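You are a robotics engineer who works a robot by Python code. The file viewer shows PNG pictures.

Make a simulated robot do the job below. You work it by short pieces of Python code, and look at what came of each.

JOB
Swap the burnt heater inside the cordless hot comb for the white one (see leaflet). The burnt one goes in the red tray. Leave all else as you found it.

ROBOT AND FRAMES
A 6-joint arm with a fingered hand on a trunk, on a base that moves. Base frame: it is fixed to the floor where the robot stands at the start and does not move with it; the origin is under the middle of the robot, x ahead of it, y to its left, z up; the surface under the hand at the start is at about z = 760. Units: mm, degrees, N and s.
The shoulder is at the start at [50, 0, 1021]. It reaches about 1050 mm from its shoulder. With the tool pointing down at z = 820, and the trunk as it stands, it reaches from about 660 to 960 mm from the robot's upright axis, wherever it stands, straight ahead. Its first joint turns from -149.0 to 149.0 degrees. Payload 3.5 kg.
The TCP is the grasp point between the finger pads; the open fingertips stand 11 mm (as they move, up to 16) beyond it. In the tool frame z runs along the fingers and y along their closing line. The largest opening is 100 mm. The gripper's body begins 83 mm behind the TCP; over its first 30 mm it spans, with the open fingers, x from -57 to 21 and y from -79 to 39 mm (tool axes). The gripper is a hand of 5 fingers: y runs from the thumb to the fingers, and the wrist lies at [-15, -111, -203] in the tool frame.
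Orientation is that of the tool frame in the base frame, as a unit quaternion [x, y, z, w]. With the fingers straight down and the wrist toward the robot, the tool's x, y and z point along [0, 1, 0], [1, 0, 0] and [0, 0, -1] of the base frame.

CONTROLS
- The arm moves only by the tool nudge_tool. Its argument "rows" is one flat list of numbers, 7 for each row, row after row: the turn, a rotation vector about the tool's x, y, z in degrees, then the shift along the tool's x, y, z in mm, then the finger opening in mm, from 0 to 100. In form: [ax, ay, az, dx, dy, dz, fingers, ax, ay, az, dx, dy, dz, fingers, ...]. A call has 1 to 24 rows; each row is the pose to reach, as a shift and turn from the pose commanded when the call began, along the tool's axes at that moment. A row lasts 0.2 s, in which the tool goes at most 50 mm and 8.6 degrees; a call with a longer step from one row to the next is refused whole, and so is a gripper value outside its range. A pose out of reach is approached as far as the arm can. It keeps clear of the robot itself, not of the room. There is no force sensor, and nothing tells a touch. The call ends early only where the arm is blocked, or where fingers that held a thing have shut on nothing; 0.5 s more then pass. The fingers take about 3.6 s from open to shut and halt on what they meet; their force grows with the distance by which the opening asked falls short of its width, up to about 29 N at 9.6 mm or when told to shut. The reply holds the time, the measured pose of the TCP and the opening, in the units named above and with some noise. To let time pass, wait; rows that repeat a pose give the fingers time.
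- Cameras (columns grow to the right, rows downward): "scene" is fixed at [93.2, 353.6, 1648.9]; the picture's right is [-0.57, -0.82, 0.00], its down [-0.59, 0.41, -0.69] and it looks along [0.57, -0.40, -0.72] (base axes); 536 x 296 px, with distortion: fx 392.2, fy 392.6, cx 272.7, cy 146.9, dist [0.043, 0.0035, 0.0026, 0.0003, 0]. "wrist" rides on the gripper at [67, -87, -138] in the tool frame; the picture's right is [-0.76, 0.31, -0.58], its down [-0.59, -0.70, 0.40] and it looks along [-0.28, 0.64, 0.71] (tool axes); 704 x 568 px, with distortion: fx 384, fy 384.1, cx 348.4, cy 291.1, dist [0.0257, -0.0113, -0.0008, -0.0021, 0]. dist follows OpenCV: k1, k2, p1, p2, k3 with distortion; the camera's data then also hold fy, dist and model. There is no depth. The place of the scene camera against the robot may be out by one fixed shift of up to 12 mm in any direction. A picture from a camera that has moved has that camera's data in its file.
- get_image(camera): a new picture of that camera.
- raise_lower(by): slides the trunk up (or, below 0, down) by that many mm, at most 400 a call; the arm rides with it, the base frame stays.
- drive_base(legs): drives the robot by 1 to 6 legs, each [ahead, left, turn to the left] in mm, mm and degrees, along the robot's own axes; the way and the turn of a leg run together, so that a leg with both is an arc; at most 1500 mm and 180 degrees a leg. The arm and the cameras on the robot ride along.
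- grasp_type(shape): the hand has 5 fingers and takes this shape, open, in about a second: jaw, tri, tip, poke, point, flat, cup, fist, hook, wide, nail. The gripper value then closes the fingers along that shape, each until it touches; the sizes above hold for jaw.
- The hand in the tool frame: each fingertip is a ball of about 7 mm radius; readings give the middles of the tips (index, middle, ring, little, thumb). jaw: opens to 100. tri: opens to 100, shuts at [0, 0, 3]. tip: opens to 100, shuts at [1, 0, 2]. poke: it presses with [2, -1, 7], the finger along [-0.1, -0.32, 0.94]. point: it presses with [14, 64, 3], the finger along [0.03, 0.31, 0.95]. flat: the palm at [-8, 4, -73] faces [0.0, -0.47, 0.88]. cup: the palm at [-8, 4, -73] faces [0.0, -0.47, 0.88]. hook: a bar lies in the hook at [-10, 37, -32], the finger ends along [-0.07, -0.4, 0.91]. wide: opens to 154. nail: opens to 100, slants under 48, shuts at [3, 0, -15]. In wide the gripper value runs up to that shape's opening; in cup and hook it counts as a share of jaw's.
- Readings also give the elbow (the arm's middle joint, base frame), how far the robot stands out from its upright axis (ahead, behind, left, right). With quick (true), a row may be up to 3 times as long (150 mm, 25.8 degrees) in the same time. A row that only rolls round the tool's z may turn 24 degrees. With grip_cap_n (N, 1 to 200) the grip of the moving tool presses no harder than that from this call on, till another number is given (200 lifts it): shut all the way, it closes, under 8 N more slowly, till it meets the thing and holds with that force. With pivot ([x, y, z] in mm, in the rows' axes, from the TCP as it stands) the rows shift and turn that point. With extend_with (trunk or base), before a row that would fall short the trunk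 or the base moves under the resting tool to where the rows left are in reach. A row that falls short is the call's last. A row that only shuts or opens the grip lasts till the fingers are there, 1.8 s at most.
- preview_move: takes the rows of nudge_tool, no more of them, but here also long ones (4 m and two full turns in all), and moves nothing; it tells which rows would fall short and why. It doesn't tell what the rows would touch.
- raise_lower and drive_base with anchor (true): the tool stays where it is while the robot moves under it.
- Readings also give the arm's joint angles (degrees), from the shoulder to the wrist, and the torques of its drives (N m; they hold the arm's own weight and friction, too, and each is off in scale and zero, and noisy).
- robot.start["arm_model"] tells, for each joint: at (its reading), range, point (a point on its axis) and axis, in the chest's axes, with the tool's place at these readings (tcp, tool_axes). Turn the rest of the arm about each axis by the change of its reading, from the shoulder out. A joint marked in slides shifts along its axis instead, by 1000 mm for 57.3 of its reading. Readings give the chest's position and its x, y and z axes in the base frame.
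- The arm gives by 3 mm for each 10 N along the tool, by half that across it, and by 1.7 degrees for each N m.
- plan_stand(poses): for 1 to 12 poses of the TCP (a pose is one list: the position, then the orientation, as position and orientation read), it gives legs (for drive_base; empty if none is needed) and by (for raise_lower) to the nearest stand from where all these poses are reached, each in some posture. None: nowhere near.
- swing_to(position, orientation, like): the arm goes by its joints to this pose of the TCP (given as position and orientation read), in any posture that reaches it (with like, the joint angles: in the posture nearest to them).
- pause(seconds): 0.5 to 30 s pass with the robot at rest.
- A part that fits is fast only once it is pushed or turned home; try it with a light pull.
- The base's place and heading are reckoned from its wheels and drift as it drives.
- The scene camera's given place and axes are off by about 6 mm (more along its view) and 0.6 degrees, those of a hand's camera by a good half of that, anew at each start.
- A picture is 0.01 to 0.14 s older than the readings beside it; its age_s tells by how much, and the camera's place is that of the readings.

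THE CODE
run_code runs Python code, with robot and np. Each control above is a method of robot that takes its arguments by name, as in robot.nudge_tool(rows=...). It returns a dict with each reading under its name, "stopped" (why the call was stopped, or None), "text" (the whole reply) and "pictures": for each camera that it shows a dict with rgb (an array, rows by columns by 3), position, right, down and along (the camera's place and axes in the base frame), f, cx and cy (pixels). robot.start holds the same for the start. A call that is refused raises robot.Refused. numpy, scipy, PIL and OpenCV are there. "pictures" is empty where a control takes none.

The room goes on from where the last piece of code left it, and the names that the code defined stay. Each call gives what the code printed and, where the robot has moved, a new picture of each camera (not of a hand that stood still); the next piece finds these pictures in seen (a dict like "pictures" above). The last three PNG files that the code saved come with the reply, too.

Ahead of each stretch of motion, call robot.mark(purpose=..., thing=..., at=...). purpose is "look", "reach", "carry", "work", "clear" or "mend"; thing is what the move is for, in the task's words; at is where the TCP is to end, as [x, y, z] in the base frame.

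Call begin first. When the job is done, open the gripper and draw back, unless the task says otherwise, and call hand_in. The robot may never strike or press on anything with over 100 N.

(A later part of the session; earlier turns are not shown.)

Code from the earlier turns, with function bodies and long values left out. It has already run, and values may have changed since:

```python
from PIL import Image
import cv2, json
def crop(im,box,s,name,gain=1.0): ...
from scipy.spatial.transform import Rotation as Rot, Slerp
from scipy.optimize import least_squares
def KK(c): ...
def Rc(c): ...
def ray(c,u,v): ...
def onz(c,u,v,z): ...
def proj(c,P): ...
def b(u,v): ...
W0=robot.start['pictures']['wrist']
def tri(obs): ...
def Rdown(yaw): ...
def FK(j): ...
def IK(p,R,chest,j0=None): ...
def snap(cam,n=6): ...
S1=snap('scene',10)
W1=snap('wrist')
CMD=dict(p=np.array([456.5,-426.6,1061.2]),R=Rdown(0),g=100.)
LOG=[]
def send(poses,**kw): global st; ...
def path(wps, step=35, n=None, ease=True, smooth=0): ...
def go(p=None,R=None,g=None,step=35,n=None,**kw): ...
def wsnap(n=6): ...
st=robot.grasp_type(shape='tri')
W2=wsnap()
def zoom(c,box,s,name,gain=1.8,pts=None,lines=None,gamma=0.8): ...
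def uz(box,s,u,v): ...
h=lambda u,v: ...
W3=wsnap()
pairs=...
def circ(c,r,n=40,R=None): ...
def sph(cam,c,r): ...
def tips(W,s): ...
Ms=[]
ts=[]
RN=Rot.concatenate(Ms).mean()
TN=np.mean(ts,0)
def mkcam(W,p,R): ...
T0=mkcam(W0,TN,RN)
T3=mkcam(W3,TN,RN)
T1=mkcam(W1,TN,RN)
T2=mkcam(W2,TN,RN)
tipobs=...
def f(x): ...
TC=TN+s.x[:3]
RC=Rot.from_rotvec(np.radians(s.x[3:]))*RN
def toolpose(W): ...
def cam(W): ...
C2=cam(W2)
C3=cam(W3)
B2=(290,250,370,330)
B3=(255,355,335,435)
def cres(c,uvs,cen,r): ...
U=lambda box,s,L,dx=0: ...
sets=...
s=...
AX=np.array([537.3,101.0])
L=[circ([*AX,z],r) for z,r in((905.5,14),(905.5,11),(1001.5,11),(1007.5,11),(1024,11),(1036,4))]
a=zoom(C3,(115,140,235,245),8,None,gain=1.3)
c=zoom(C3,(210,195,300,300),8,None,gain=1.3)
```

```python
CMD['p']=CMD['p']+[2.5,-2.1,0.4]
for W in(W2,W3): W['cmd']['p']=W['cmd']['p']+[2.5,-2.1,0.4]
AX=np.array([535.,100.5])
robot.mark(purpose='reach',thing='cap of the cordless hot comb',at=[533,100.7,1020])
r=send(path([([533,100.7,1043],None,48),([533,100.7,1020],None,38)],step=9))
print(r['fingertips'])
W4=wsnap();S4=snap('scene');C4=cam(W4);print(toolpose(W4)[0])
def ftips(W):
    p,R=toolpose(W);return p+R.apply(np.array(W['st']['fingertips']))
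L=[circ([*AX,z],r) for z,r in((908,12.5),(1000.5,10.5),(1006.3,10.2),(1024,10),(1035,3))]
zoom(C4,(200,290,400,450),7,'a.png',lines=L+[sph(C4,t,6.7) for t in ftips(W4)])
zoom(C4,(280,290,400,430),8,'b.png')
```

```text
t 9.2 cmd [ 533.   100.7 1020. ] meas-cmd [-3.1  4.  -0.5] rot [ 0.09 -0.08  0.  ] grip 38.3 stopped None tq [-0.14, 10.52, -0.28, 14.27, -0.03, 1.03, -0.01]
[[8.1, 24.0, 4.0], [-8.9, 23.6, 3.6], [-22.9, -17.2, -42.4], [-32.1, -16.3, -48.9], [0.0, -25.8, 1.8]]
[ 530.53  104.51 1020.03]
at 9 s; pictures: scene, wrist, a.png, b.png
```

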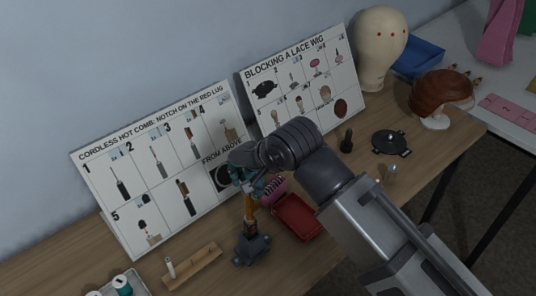

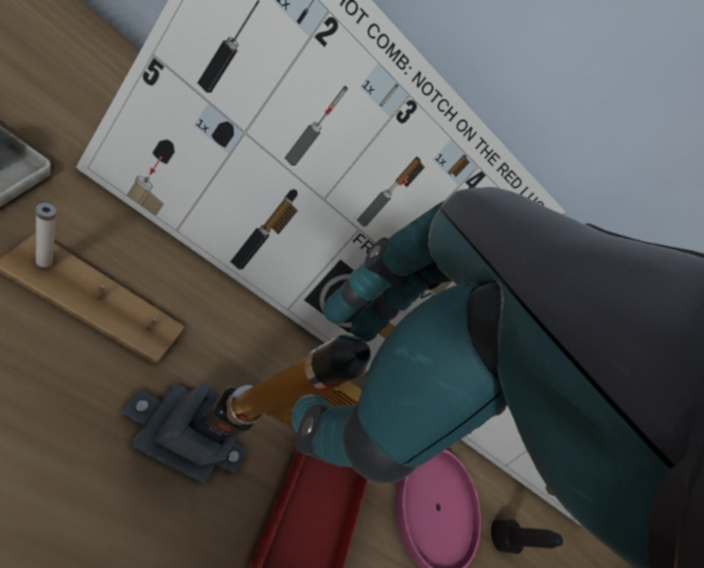

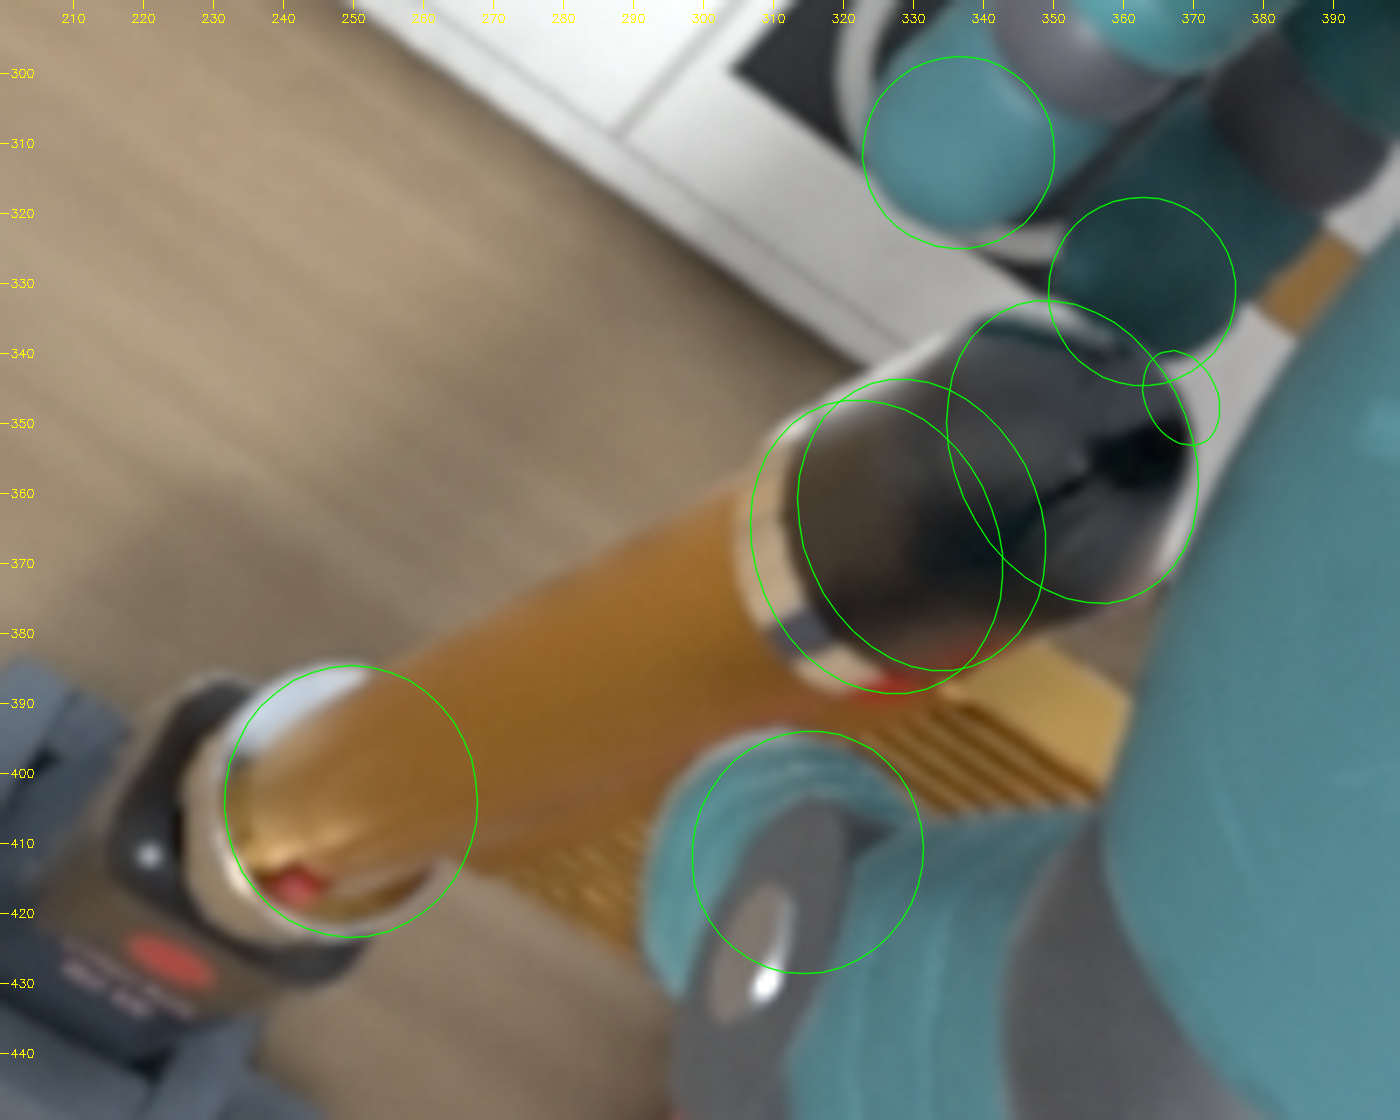

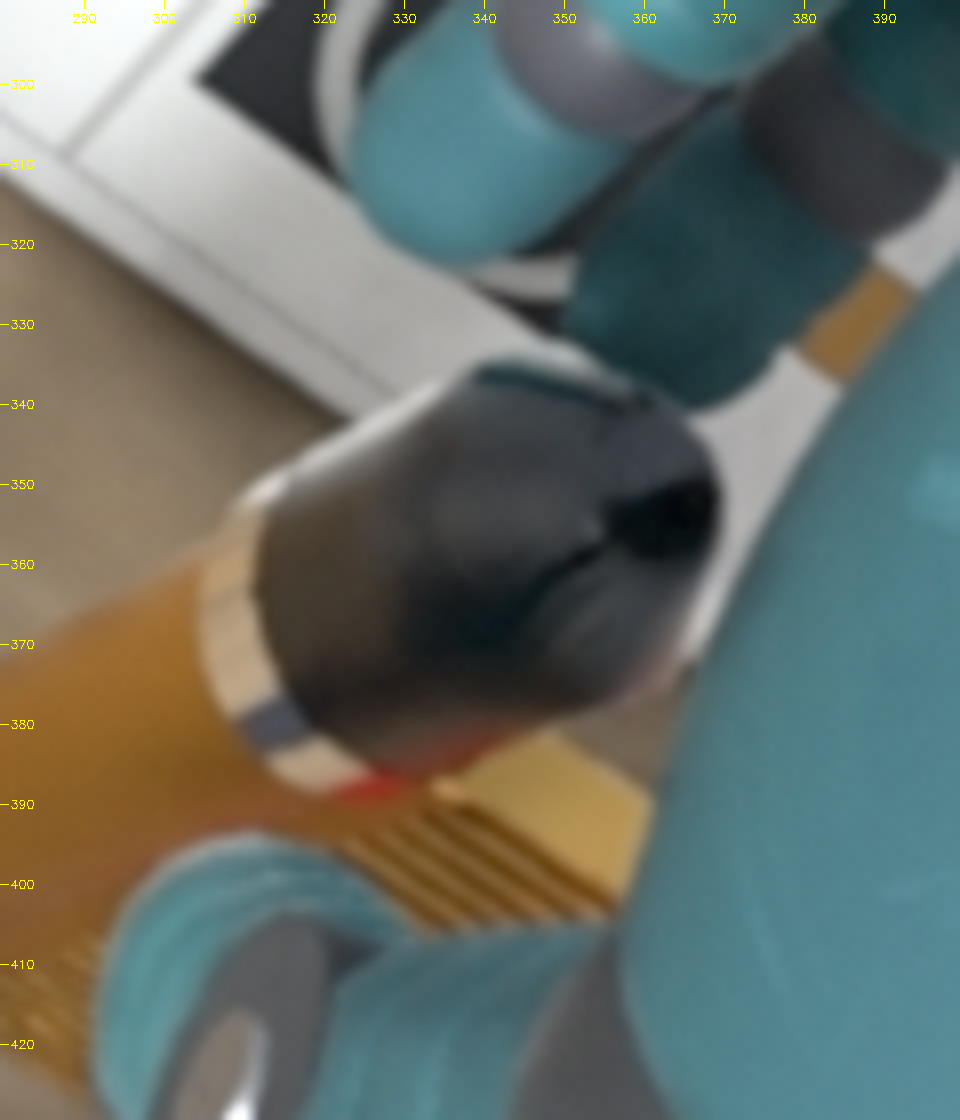

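```python
print(robot.preview_move(rows=[0,0,0,0,0,0,38])['text'])
for c,r in LOG:
    ch=np.array(r['chest position']);A=np.array(r['chest axes']).T
    p,_=FK(r['joint angles'])
    print('cmd',c['p'],'meas',r['position'],'fk',ch+A@p,'chest',ch,r['chest axes'][0],r['robot x, y, heading'],r['trunk travel left (down, up)'])
    print('   j',r['joint angles'],IK(c['p'],c['R'],np.array([-152,0,1020.6]))[0],IK(np.array(r['position']),Rot.from_quat(r['orientation']),np.array([-152,0,1020.6]))[0])
import time
for i in range(3):
    time.sleep(.5);g=robot.get_image(camera='wrist');print(g['text'],g['pictures']['wrist']['position'])
print(W4['position'],W4['sd'],W3['sd'],W2['sd'])
```

```text
every row is in reach
fingertips at the last pose, as now bent (base frame): [[553.0, 115.0, 1016.0], [555.0, 98.0, 1017.0], [516.0, 79.0, 1062.0], [518.0, 69.0, 1069.0], [505.0, 101.0, 1018.0]]
cmd [ 455.   90. 1065.] meas [457.4, 88.5, 1066.2] fk [ 457.07   89.26 1065.94] chest [-152.7    1.2 1021.1] [1.0, 0.0013, 0.0008] [-154.8, 2.7, 0.3] [-516.0, 194.0]
   j [-7.6, 118.6, 0.0, 2.1, -0.9, -81.5, 1.5] [ -8.04 118.73   0.     1.99  -1.23 -81.7    1.81] [ -7.73 118.73  -0.     2.13  -0.91 -81.68   1.62]
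cmd [ 533.  109. 1060.] meas [535.7, 106.3, 1060.2] fk [ 535.66  106.94 1060.64] chest [-152.6    1.2 1021.1] [1.0, 0.0012, 0.0007] [-154.8, 2.7, 0.3] [-516.0, 194.0]
   j [-8.4, 114.4, 0.0, 6.1, -1.5, -77.4, 2.4] [ -8.89 114.53   0.     5.96  -1.77 -77.53   2.7 ] [ -8.53 114.46  -0.     6.06  -1.49 -77.35   2.4 ]
cmd [ 533.   100.7 1020. ] meas [529.9, 104.7, 1019.5] fk [ 530.56  104.27 1020.29] chest [-152.6    1.2 1021.1] [1.0, 0.0012, 0.0007] [-154.8, 2.7, 0.3] [-516.0, 194.0]
   j [-8.2, 110.9, 0.0, 4.9, -1.4, -73.8, 2.3] [ -8.   110.91   0.     5.01  -1.24 -73.88   1.95] [ -8.45 110.94   0.     4.85  -1.47 -73.84   2.42]
taken [ 436.6  162.2 1157.1]
taken [ 436.6  162.2 1157.1]
taken [ 436.6  162.2 1157.1]
[ 436.6  162.2 1157.1] [0. 0. 0.] [0. 0. 0.] [0. 0. 0.]
at 9 s; pictures: scene, wrist
```

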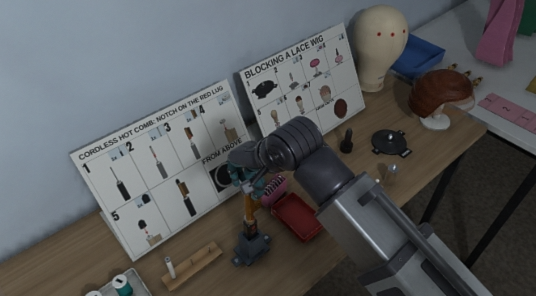

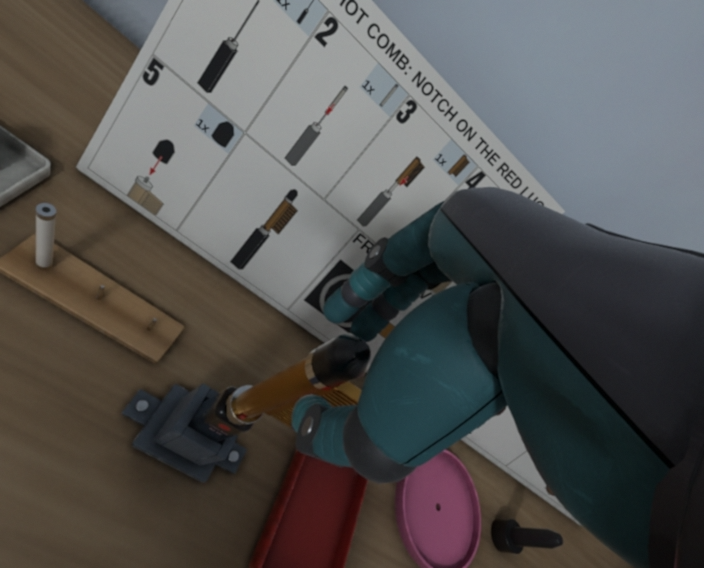

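```python
def pvpose():
    r=robot.preview_move(rows=[0,0,0,0,0,0,CMD['g']])
    T=np.array(json.loads(r['text'].split('(base frame):')[1].split('\n')[0]))
    return np.mean(T-CMD['R'].apply(np.array(st['fingertips'])),0)
print(pvpose())
CMD['p']=CMD['p']-[2.5,-2.1,0.4]
print(CMD['p'])
r=go(CMD['p']+[2.0,-3.4,-0.8],None,30,n=2)
W5=wsnap();C5=cam(W5);print(toolpose(W5)[0],pvpose(),r['fingertips'],r['joint angles'])
zoom(C5,(200,290,400,450),7,'a.png',lines=L+[sph(C5,t,6.7) for t in ftips(W5)])
```

```text
[ 530.56  103.74 1020.02]
[ 530.5  102.8 1019.6]
t 10.1 cmd [ 532.5   99.4 1018.8] meas-cmd [-0.9  0.6 -0.6] rot [0.16 0.01 0.  ] grip 30.4 stopped None tq [-0.4, 10.74, -0.44, 13.39, -0.05, 1.03, 0.02]
[ 531.7   100.43 1018.86] [ 532.53  100.56 1019.02] [[8.7, 24.9, 4.3], [-9.1, 22.6, 3.8], [-24.9, -17.1, -41.4], [-32.1, -16.3, -48.9], [0.1, -21.8, 3.3]] [-7.7, 110.8, 0.0, 4.9, -1.0, -73.7, 1.8]
at 10 s; pictures: scene, wrist, a.png
```

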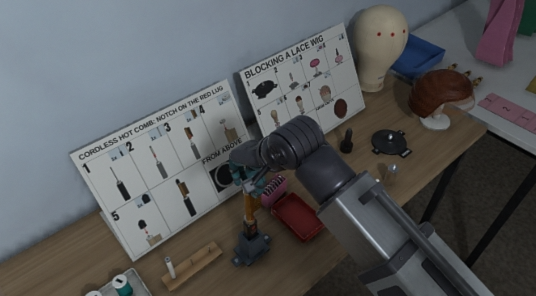

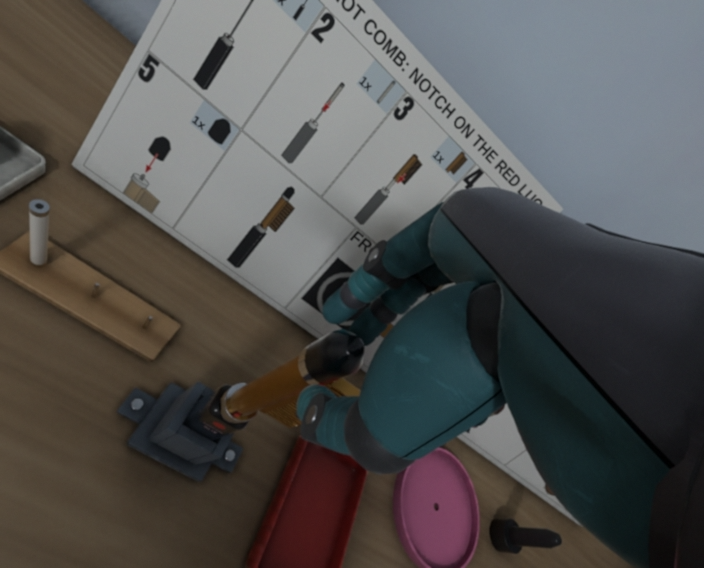

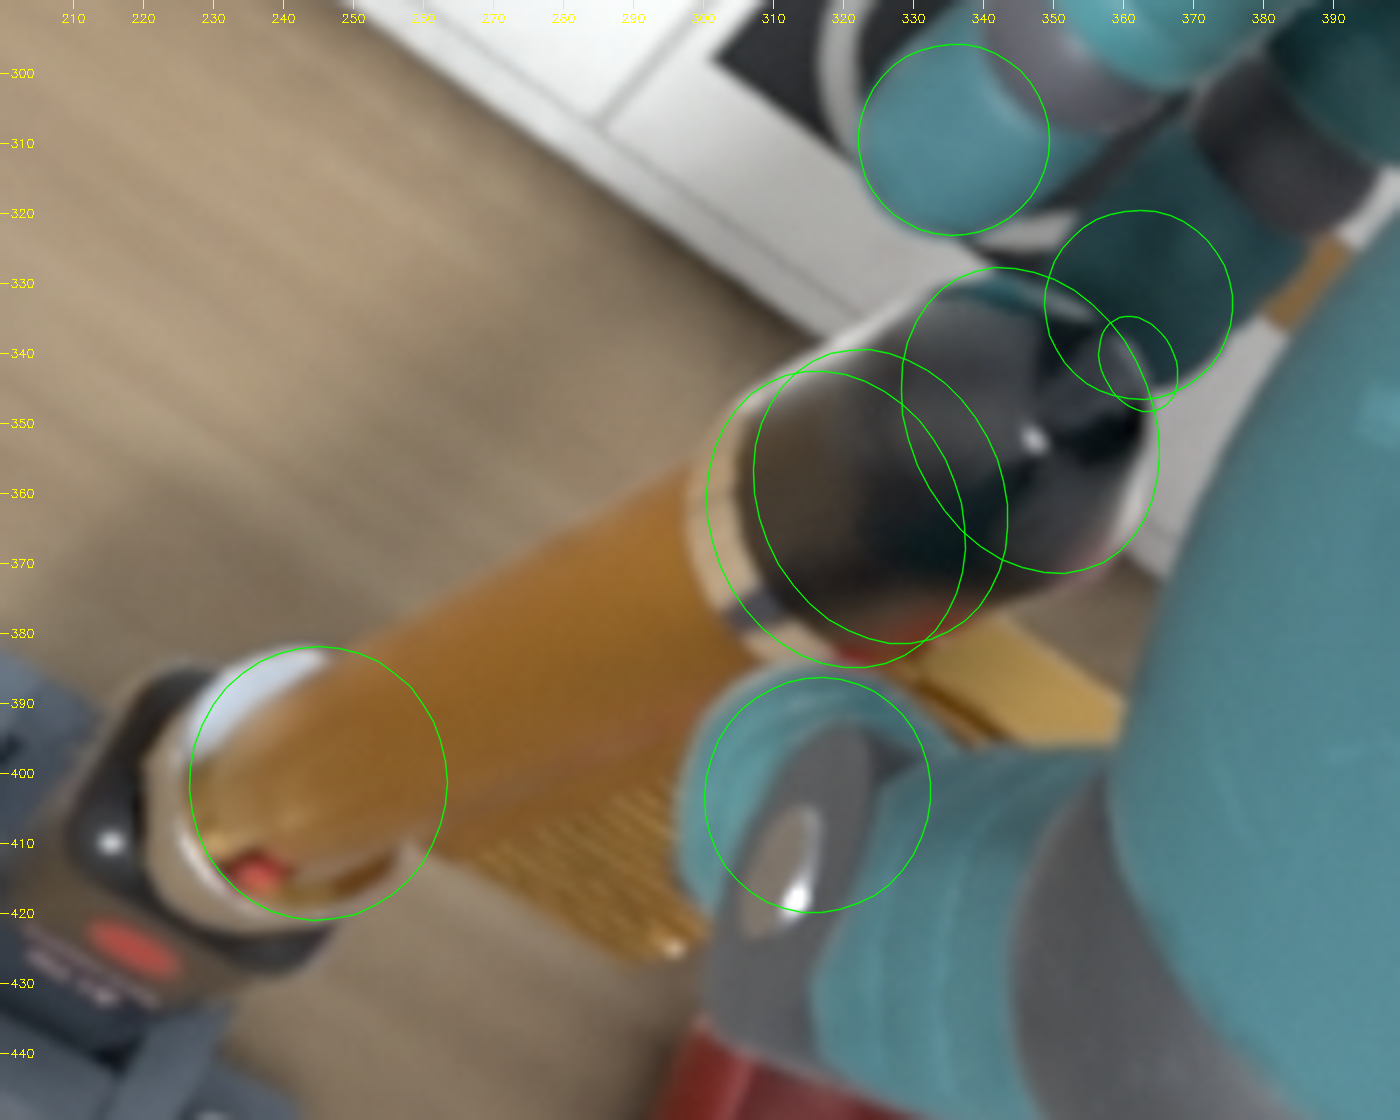

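```python
r=go(None,None,0,n=1,grip_cap_n=18)
W6=wsnap();C6=cam(W6);print(toolpose(W6)[0],pvpose(),r['fingertips'],r['joint angles']);print(r['text'])
zoom(C6,(200,290,400,450),7,'a.png')
```

```text
t 11.7 cmd [ 532.5   99.4 1018.8] meas-cmd [-0.8  0.6 -1. ] rot [0.16 0.01 0.  ] grip 14.6 stopped None tq [-0.15, 11.0, -0.47, 13.57, -0.07, 1.23, 0.0]
[ 531.81  100.46 1018.49] [ 532.65  100.58 1018.84] [[9.4, 13.8, 3.6], [-8.8, 14.3, 2.8], [-23.8, -18.5, -47.3], [-31.0, -17.3, -56.6], [1.3, -14.2, 1.7]] [-7.7, 110.7, 0.0, 4.9, -1.1, -73.6, 1.8]
t: 11.7
position: [531.7, 100.0, 1017.8]
orientation: [0.669, 0.743, 0.001, -0.001]
gripper_width: 14.6
shape: tri
fingertips: [[9.4, 13.8, 3.6], [-8.8, 14.3, 2.8], [-23.8, -18.5, -47.3], [-31.0, -17.3, -56.6], [1.3, -14.2, 1.7]]
joint angles: [-7.7, 110.7, 0.0, 4.9, -1.1, -73.6, 1.8]
joint torques: [-0.15, 11.0, -0.47, 13.57, -0.07, 1.23, 0.0]
elbow: [328.1, 59.7, 1187.1]
joints allow a turn about the tool's z of: [90.0, -60.0]
trunk travel left (down, up): [-516.0, 194.0]
robot x, y, heading: [-154.8, 2.7, 0.3]
stands out: [736.0, 332.0, 310.0, 310.0]
chest position: [-152.5, 1.2, 1021.1]
chest axes: [[1.0, 0.0012, 0.0006], [-0.0012, 1.0, -0.0008], [-0.0006, 0.0008, 1.0]]
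at 12 s; pictures: scene, wrist, a.png
```

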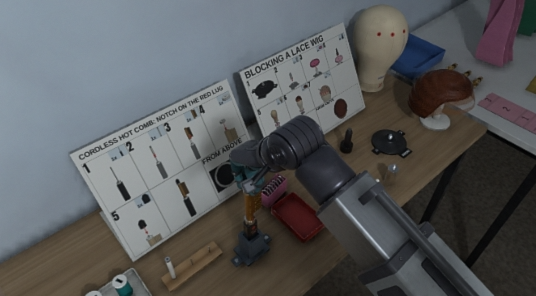

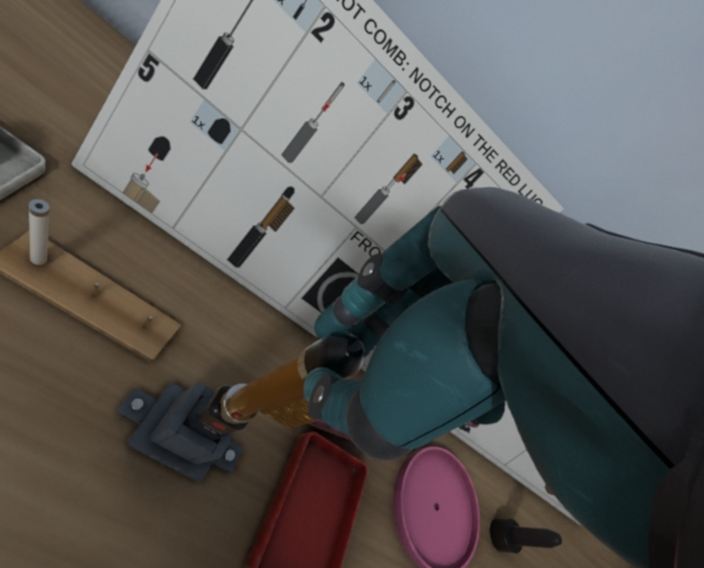

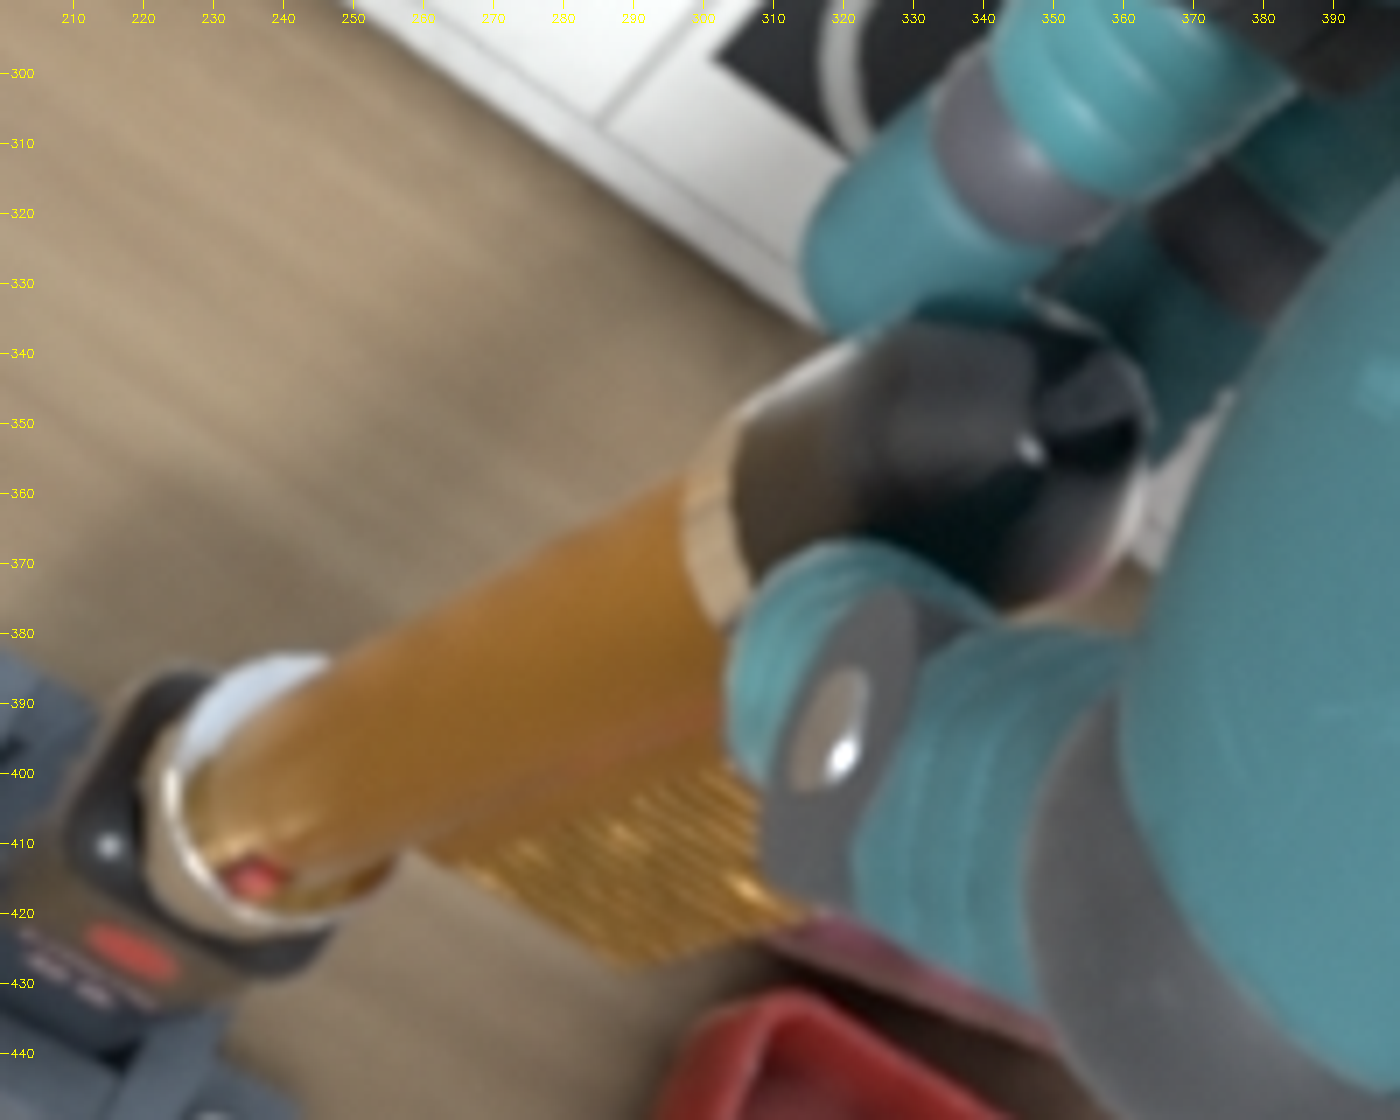

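```python
CAPG=dict(CMD)
robot.mark(purpose='work',thing='cap of the cordless hot comb (pull off)',at=list(CMD['p']+[0,0,18]))
r=go(CMD['p']+[0,0,18],None,0,n=5)
W7=wsnap();C7=cam(W7);S7=snap('scene');print(toolpose(W7)[0],pvpose(),r['fingertips'],r['joint angles'])
zoom(C7,(180,290,380,450),7,'a.png')
a=zoom(S1,(220,165,285,272),8,None);c=zoom(S7,(220,165,285,272),8,None);Image.fromarray(np.hstack([a,c])).save('b.png')
```

```text
t 13.0 cmd [ 532.5   99.4 1036.8] meas-cmd [0.1 1.2 0.4] rot [0.16 0.01 0.  ] grip 12.6 stopped None tq [0.81, 11.33, -0.29, 15.57, 0.2, 1.62, -0.02]
[ 533.01  100.21 1037.47] [ 533.01  100.58 1037.04] [[8.5, 13.0, 2.8], [-9.9, 12.6, 3.1], [-23.9, -19.8, -54.3], [-30.3, -18.0, -62.9], [0.1, -13.8, 2.5]] [-7.7, 112.5, 0.0, 5.4, -1.0, -75.4, 1.8]
at 13 s; pictures: scene, wrist, a.png, b.png
```

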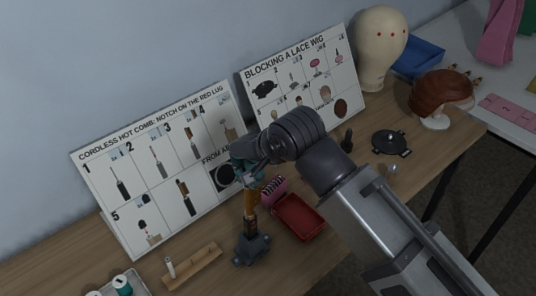

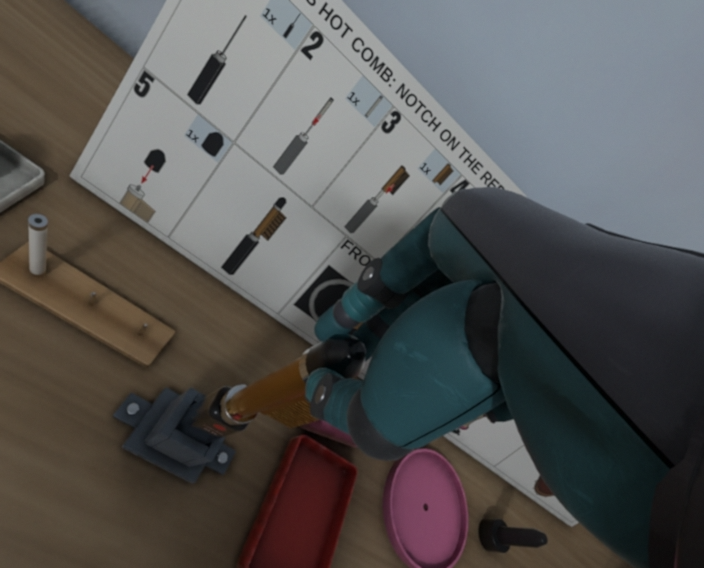

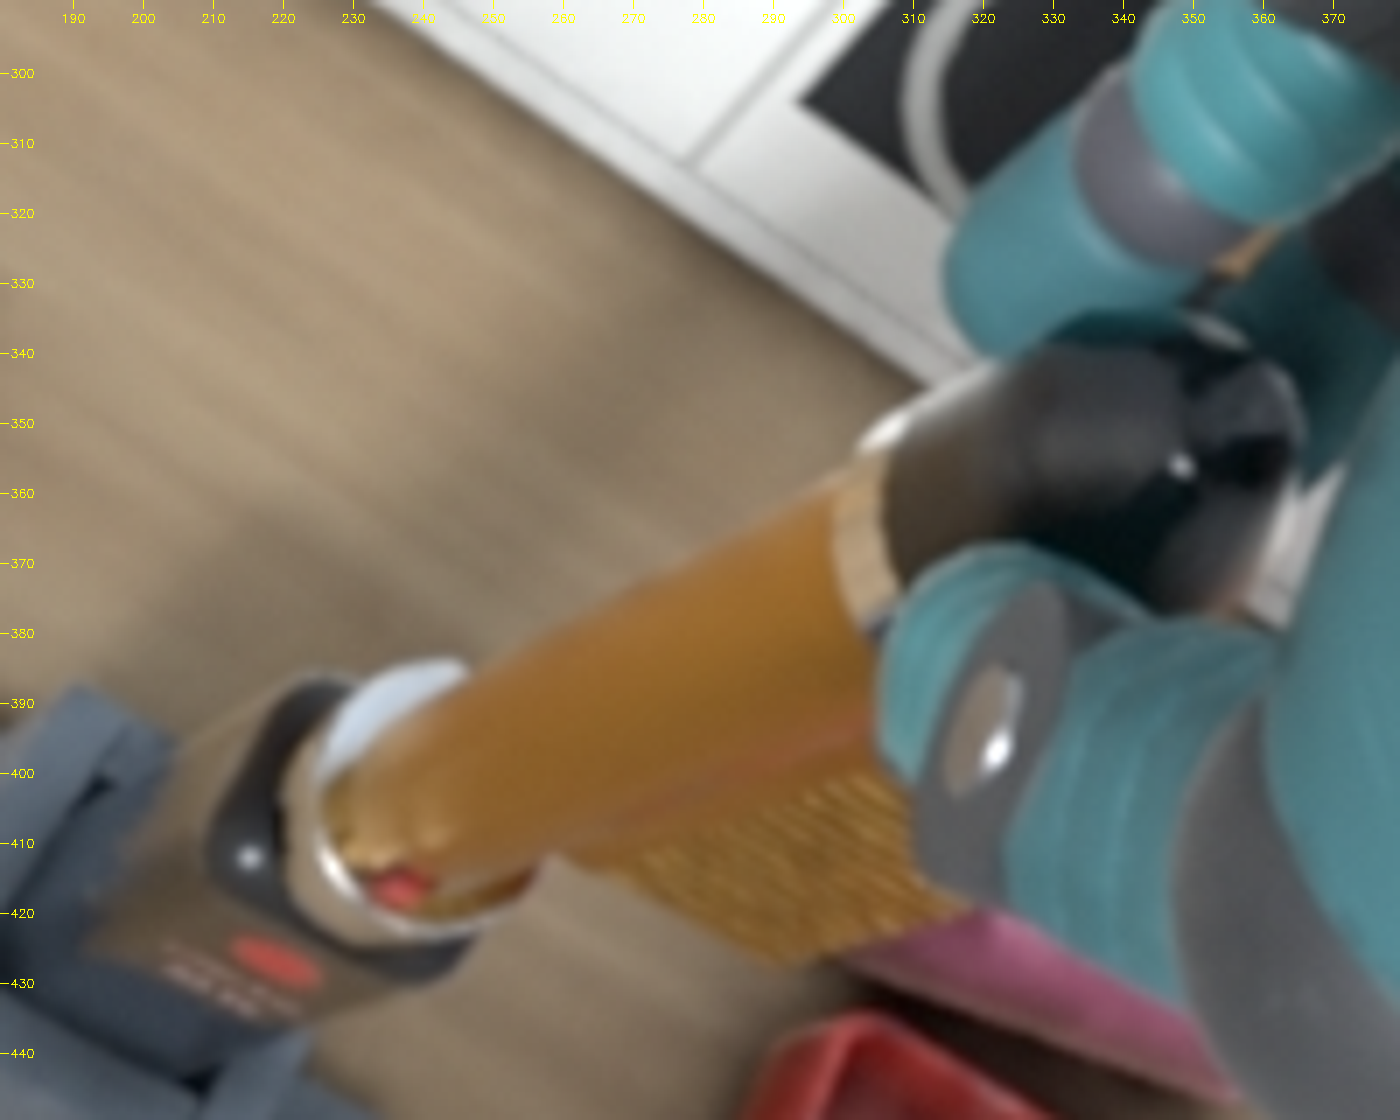

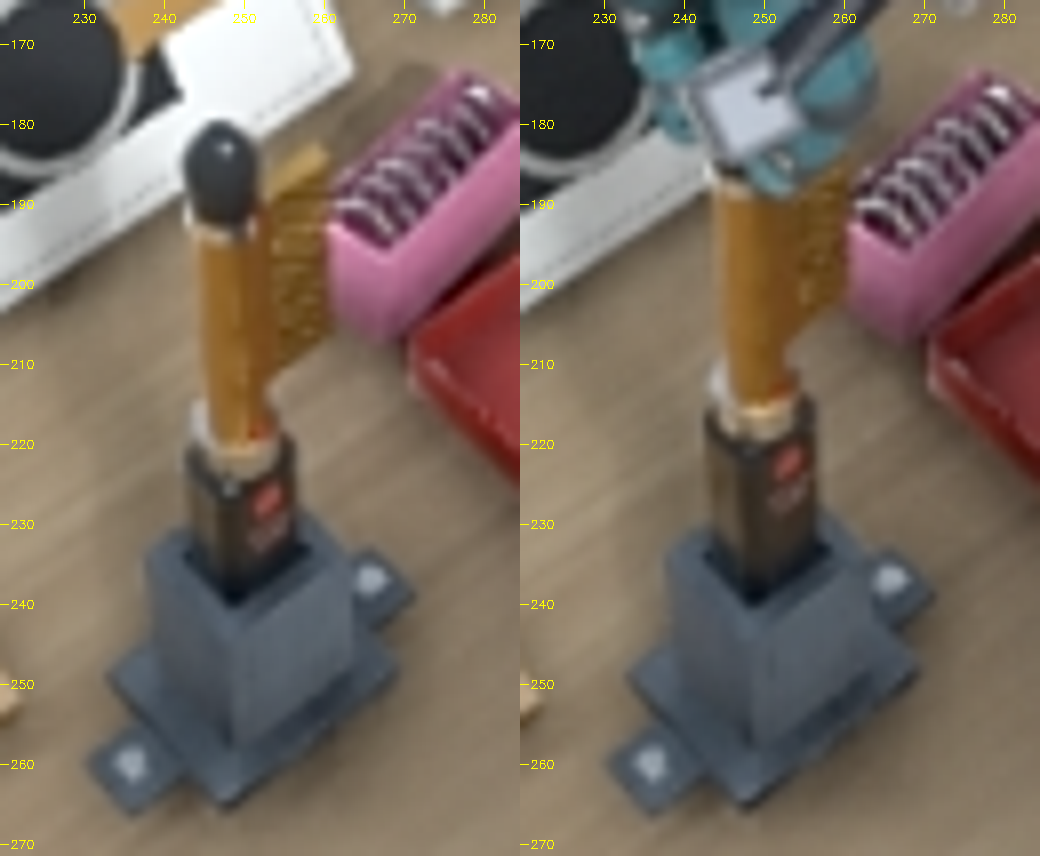

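```python
def prev(poses):
    rows=[]
    for p,R,g in poses:
        rows+=list(np.degrees((CMD['R'].inv()*R).as_rotvec()))+list(CMD['R'].inv().apply(np.array(p)-CMD['p']))+[float(g)]
    return robot.preview_move(rows=[float(x) for x in rows])['text']
p=CAPG['p']
print(prev([(p,Rdown(y),0) for y in range(6,180,10)]))
print(prev([(p,Rdown(y),0) for y in range(6,-170,-10)]))
for sg in(1,-1):
    j=None
    for y in range(0,181,15):
        j,c=IK(p,Rdown(6+sg*y),np.array([-152,0,1020.6]),j);print(6+sg*y,j,round(c,2))
```

```text
would fall short: row 8, 9, 10, 11, 12, 13, 14, 15, 16, 17, 18 (row 8: the arm would meet the robot's body; short by 1.0 mm and 9.0 degrees; no clear posture reaches the last pose from here; it does with the base 424.0 mm ahead and -424.0 to the left and the trunk moved by 150.0; with extend_with the robot looks for a place from which the rows are in reach)
fingertips at the last pose, as now bent (base frame): [[519.0, 93.0, 1016.0], [520.0, 111.0, 1016.0], [554.0, 122.0, 1073.0], [552.0, 130.0, 1082.0], [547.0, 100.0, 1017.0]]
would fall short: row 12, 13, 14, 15, 16, 17, 18 (row 12: joint 5 at its end (1 is at the shoulder); short by 2.0 mm and 12.0 degrees; no clear posture reaches the last pose from here; with extend_with the robot looks for a place from which the rows are in reach)
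fingertips at the last pose, as now bent (base frame): [[522.0, 89.0, 1016.0], [517.0, 107.0, 1016.0], [545.0, 128.0, 1073.0], [540.0, 135.0, 1082.0], [546.0, 104.0, 1017.0]]
6 [ -7.87 110.82   0.     4.95  -1.16 -73.79   1.83] 0.0
21 [ -4.83 110.55  -0.     5.35  10.01 -74.83 -15.67] 0.0
36 [ -2.23 110.01  -0.     6.2   19.97 -78.61 -32.19] 0.0
51 [ -0.32 109.29  -0.     7.41  27.91 -84.45 -47.2 ] 0.0
66 [  0.82 108.49  -0.     8.87  33.62 -91.6  -60.73] 0.0
81 [  1.19 107.7    0.    10.45  37.21 -99.45 -73.14] 0.0
96 [   0.87  106.97   -0.     12.04   38.82 -107.53  -84.95] 0.0
111 [  -0.05  106.33    0.     13.54   38.53 -115.5   -96.69] 0.0
126 [  -1.44  105.81   -0.     14.85   36.27 -123.06 -108.96] 0.0
141 [  -3.19  105.41    0.     15.92   31.82 -129.91 -122.39] 0.0
156 [  -5.2   105.14   -0.     16.68   24.86 -135.66 -137.62] 0.0
171 [  -7.37  104.99    0.     17.1    15.25 -139.81 -155.04] 0.0
186 [  -9.6   104.97   -0.     17.16    3.51 -141.82 -174.37] 0.0
6 [ -7.87 110.82   0.     4.95  -1.16 -73.79   1.83] 0.0
-9 [-11.03 110.76  -0.     5.04 -12.27 -75.73  19.31] 0.0
-24 [-13.95 110.38   0.     5.61 -22.04 -80.36  35.79] 0.0
-39 [-16.31 109.77   0.     6.61 -29.7  -86.96  50.82] 0.0
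-54 [-17.95 109.01  -0.     7.92 -35.04 -94.77  64.47] 0.0
-69 [ -18.81  108.2     0.      9.43  -38.13 -103.11   77.16] 0.0
-84 [ -18.92  107.42    0.     11.03  -39.09 -111.52   89.42] 0.0
-99 [ -18.36  106.72    0.     12.6   -37.94 -119.61  101.88] 0.0
-114 [ -17.26  106.13   -0.     14.04  -34.53 -127.05  115.17] 0.0
-129 [ -15.73  105.65   -0.     15.27  -28.62 -133.47  129.96] 0.0
-144 [ -13.87  105.3     0.     16.23  -19.97 -138.41  146.8 ] 0.0
-159 [ -11.79  105.07   -0.     16.87   -8.86 -141.33  165.68] 0.0
-174 [  -9.6   104.97    0.     17.16    3.51 -141.82  185.63] 0.0
at 13 s; pictures: scene, wrist
```

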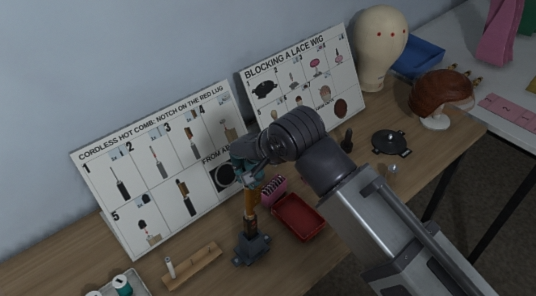

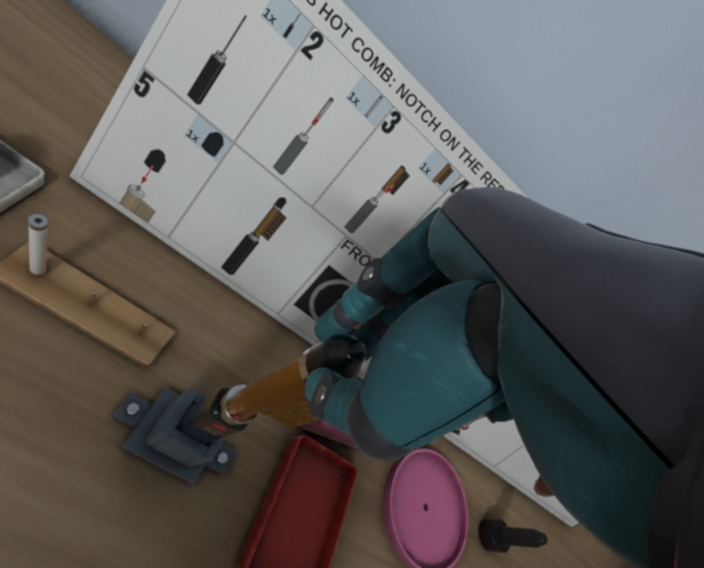

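```python
OFF=np.array([-0.5,0.5,0])
CAPAX=CAPG['p']+CAPG['R'].apply(OFF)+[0.8,0,0]
def at(ax,yaw,dz=0,off=None):
    R=Rdown(yaw);return np.array(ax)+[0,0,dz]-R.apply(OFF if off is None else off),R
robot.mark(purpose='work',thing='cap of the cordless hot comb (unscrew)',at=list(at(CAPAX,62,2)[0]))
P=path([(*at(CAPAX,6,2),0)],n=3)+[(*at(CAPAX,y,2),0) for y in np.linspace(6,62,9)[1:]]
r=send(P)
W8=wsnap();C8=cam(W8);S8=snap('scene');print(toolpose(W8)[0],pvpose(),r['fingertips'],r['joint angles'])
zoom(C8,(180,290,380,450),7,'a.png')
a=zoom(S1,(220,165,285,272),8,None);c=zoom(S8,(220,165,285,272),8,None);Image.fromarray(np.hstack([a,c])).save('b.png')
```

```text
t 16.2 cmd [ 533.17   98.75 1020.8 ] meas-cmd [2.03 2.45 0.6 ] rot [ 0.03  0.11 -0.24] grip 14.3 stopped None tq [-0.52, 13.31, -0.87, 13.52, 1.46, 0.88, 0.02]
[ 534.33  101.37 1021.48] [ 533.24  100.05 1020.88] [[8.5, 13.0, 2.8], [-10.1, 13.4, 2.8], [-23.9, -19.8, -54.3], [-31.5, -17.2, -63.4], [0.1, -13.8, 2.5]] [0.7, 108.9, 0.0, 8.6, 32.3, -89.8, -56.9]
at 16 s; pictures: scene, wrist, a.png, b.png
```

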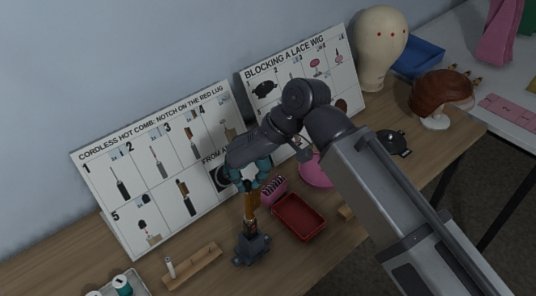

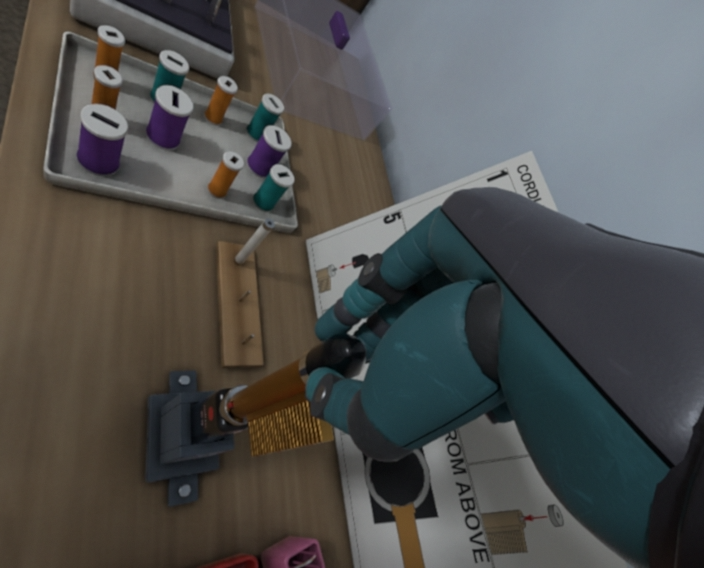

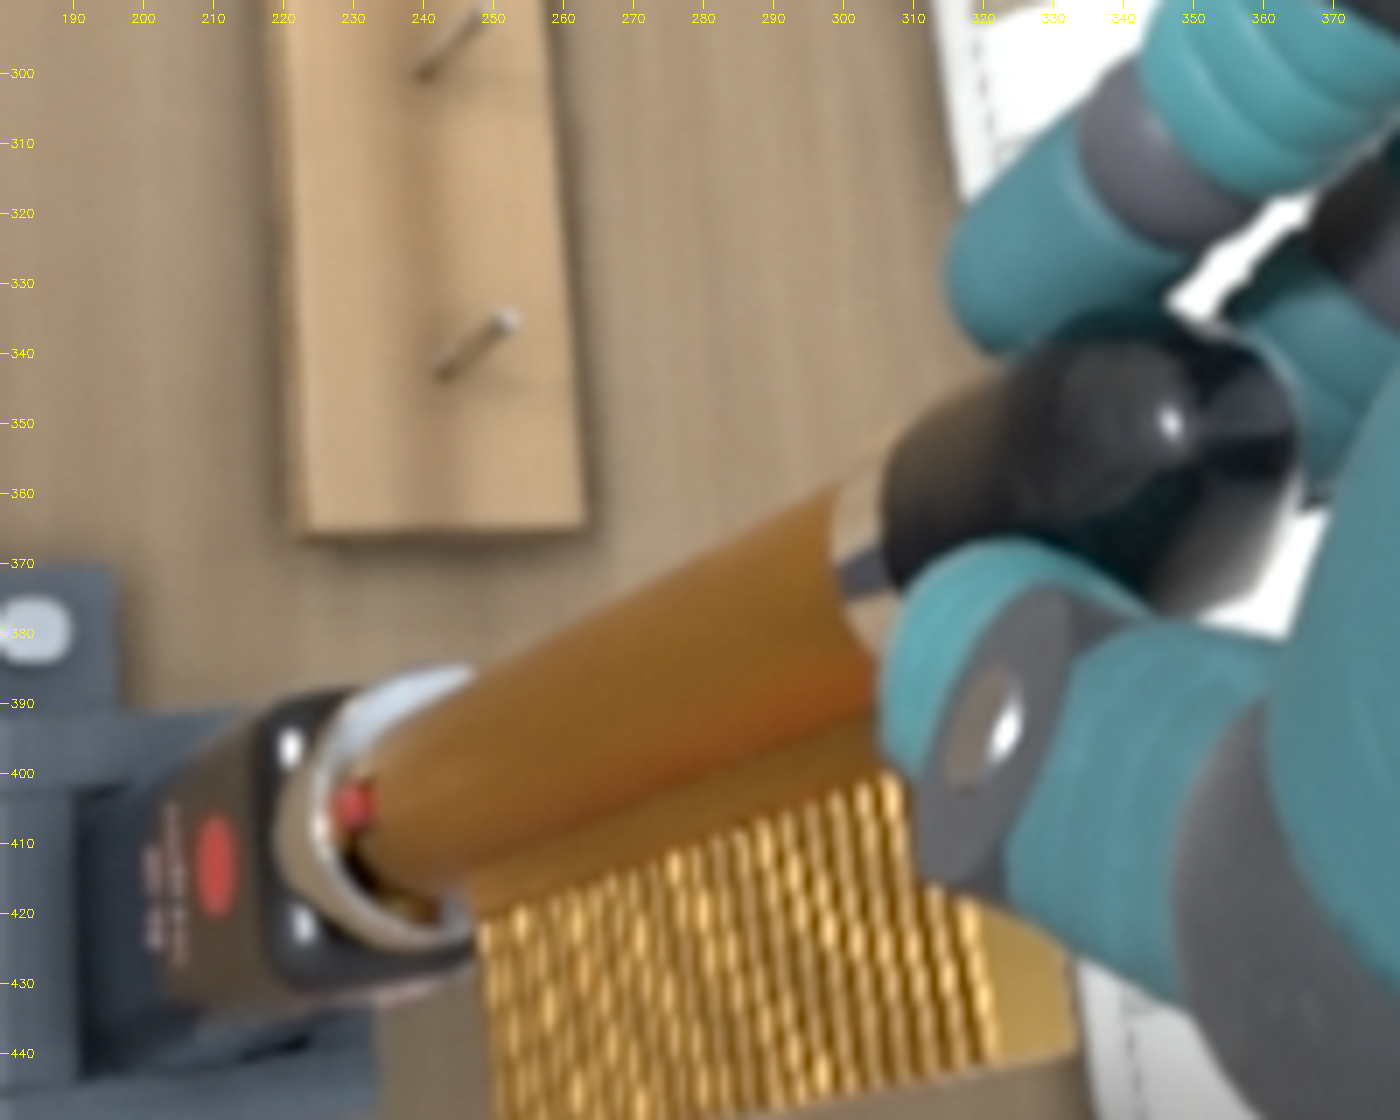

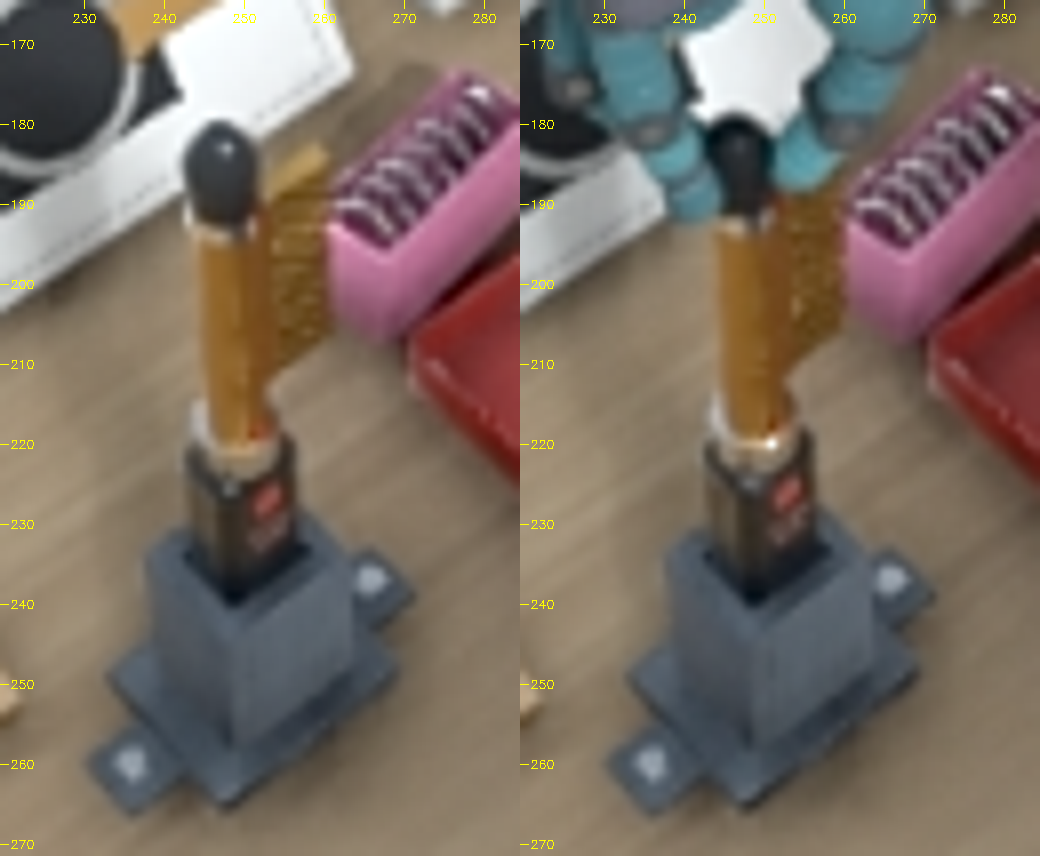

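```python
CMD['p']=CMD['p']+[0,1.15,0];CAPAX=CAPAX+[0,1.15,0];CAPG['p']=CAPG['p']+[0,1.15,0]
def roll(p,y0,y1,g,n):
    u=np.arange(1,n+1)/n;u=.5*u+.5*(3*u**2-2*u**3)
    return [(np.array(p,float),Rdown(y0+(y1-y0)*x),g) for x in u]
p0=CAPAX.copy()
robot.mark(purpose='work',thing='cap of the cordless hot comb (new grip to unscrew)',at=list(p0))
r=send([(p0,Rdown(62),0),(p0,Rdown(62),36)]+roll(p0,62,-88,36,12))
W9=wsnap();C9=cam(W9);S9=snap('scene');print(toolpose(W9)[0],pvpose(),r['fingertips'],r['joint angles'])
zoom(C9,(200,290,400,450),7,'a.png',lines=L)
```

```text
t 20.4 cmd [ 533.85  100.11 1018.8 ] meas-cmd [-0.45  1.09  2.6 ] rot [-0.22 -0.46  0.06] grip 38.1 stopped None tq [-0.43, 11.29, -0.45, 11.8, -1.04, -0.09, 0.08]
[ 533.05  100.77 1021.79] [ 534.15   99.91 1019.14] [[8.0, 24.8, 3.2], [-10.0, 25.4, 4.7], [-23.0, -17.8, -40.9], [-33.1, -16.1, -49.2], [-0.3, -26.8, 1.9]] [-18.9, 107.3, 0.0, 11.5, -39.2, -113.6, 92.9]
at 20 s; pictures: scene, wrist, a.png
```

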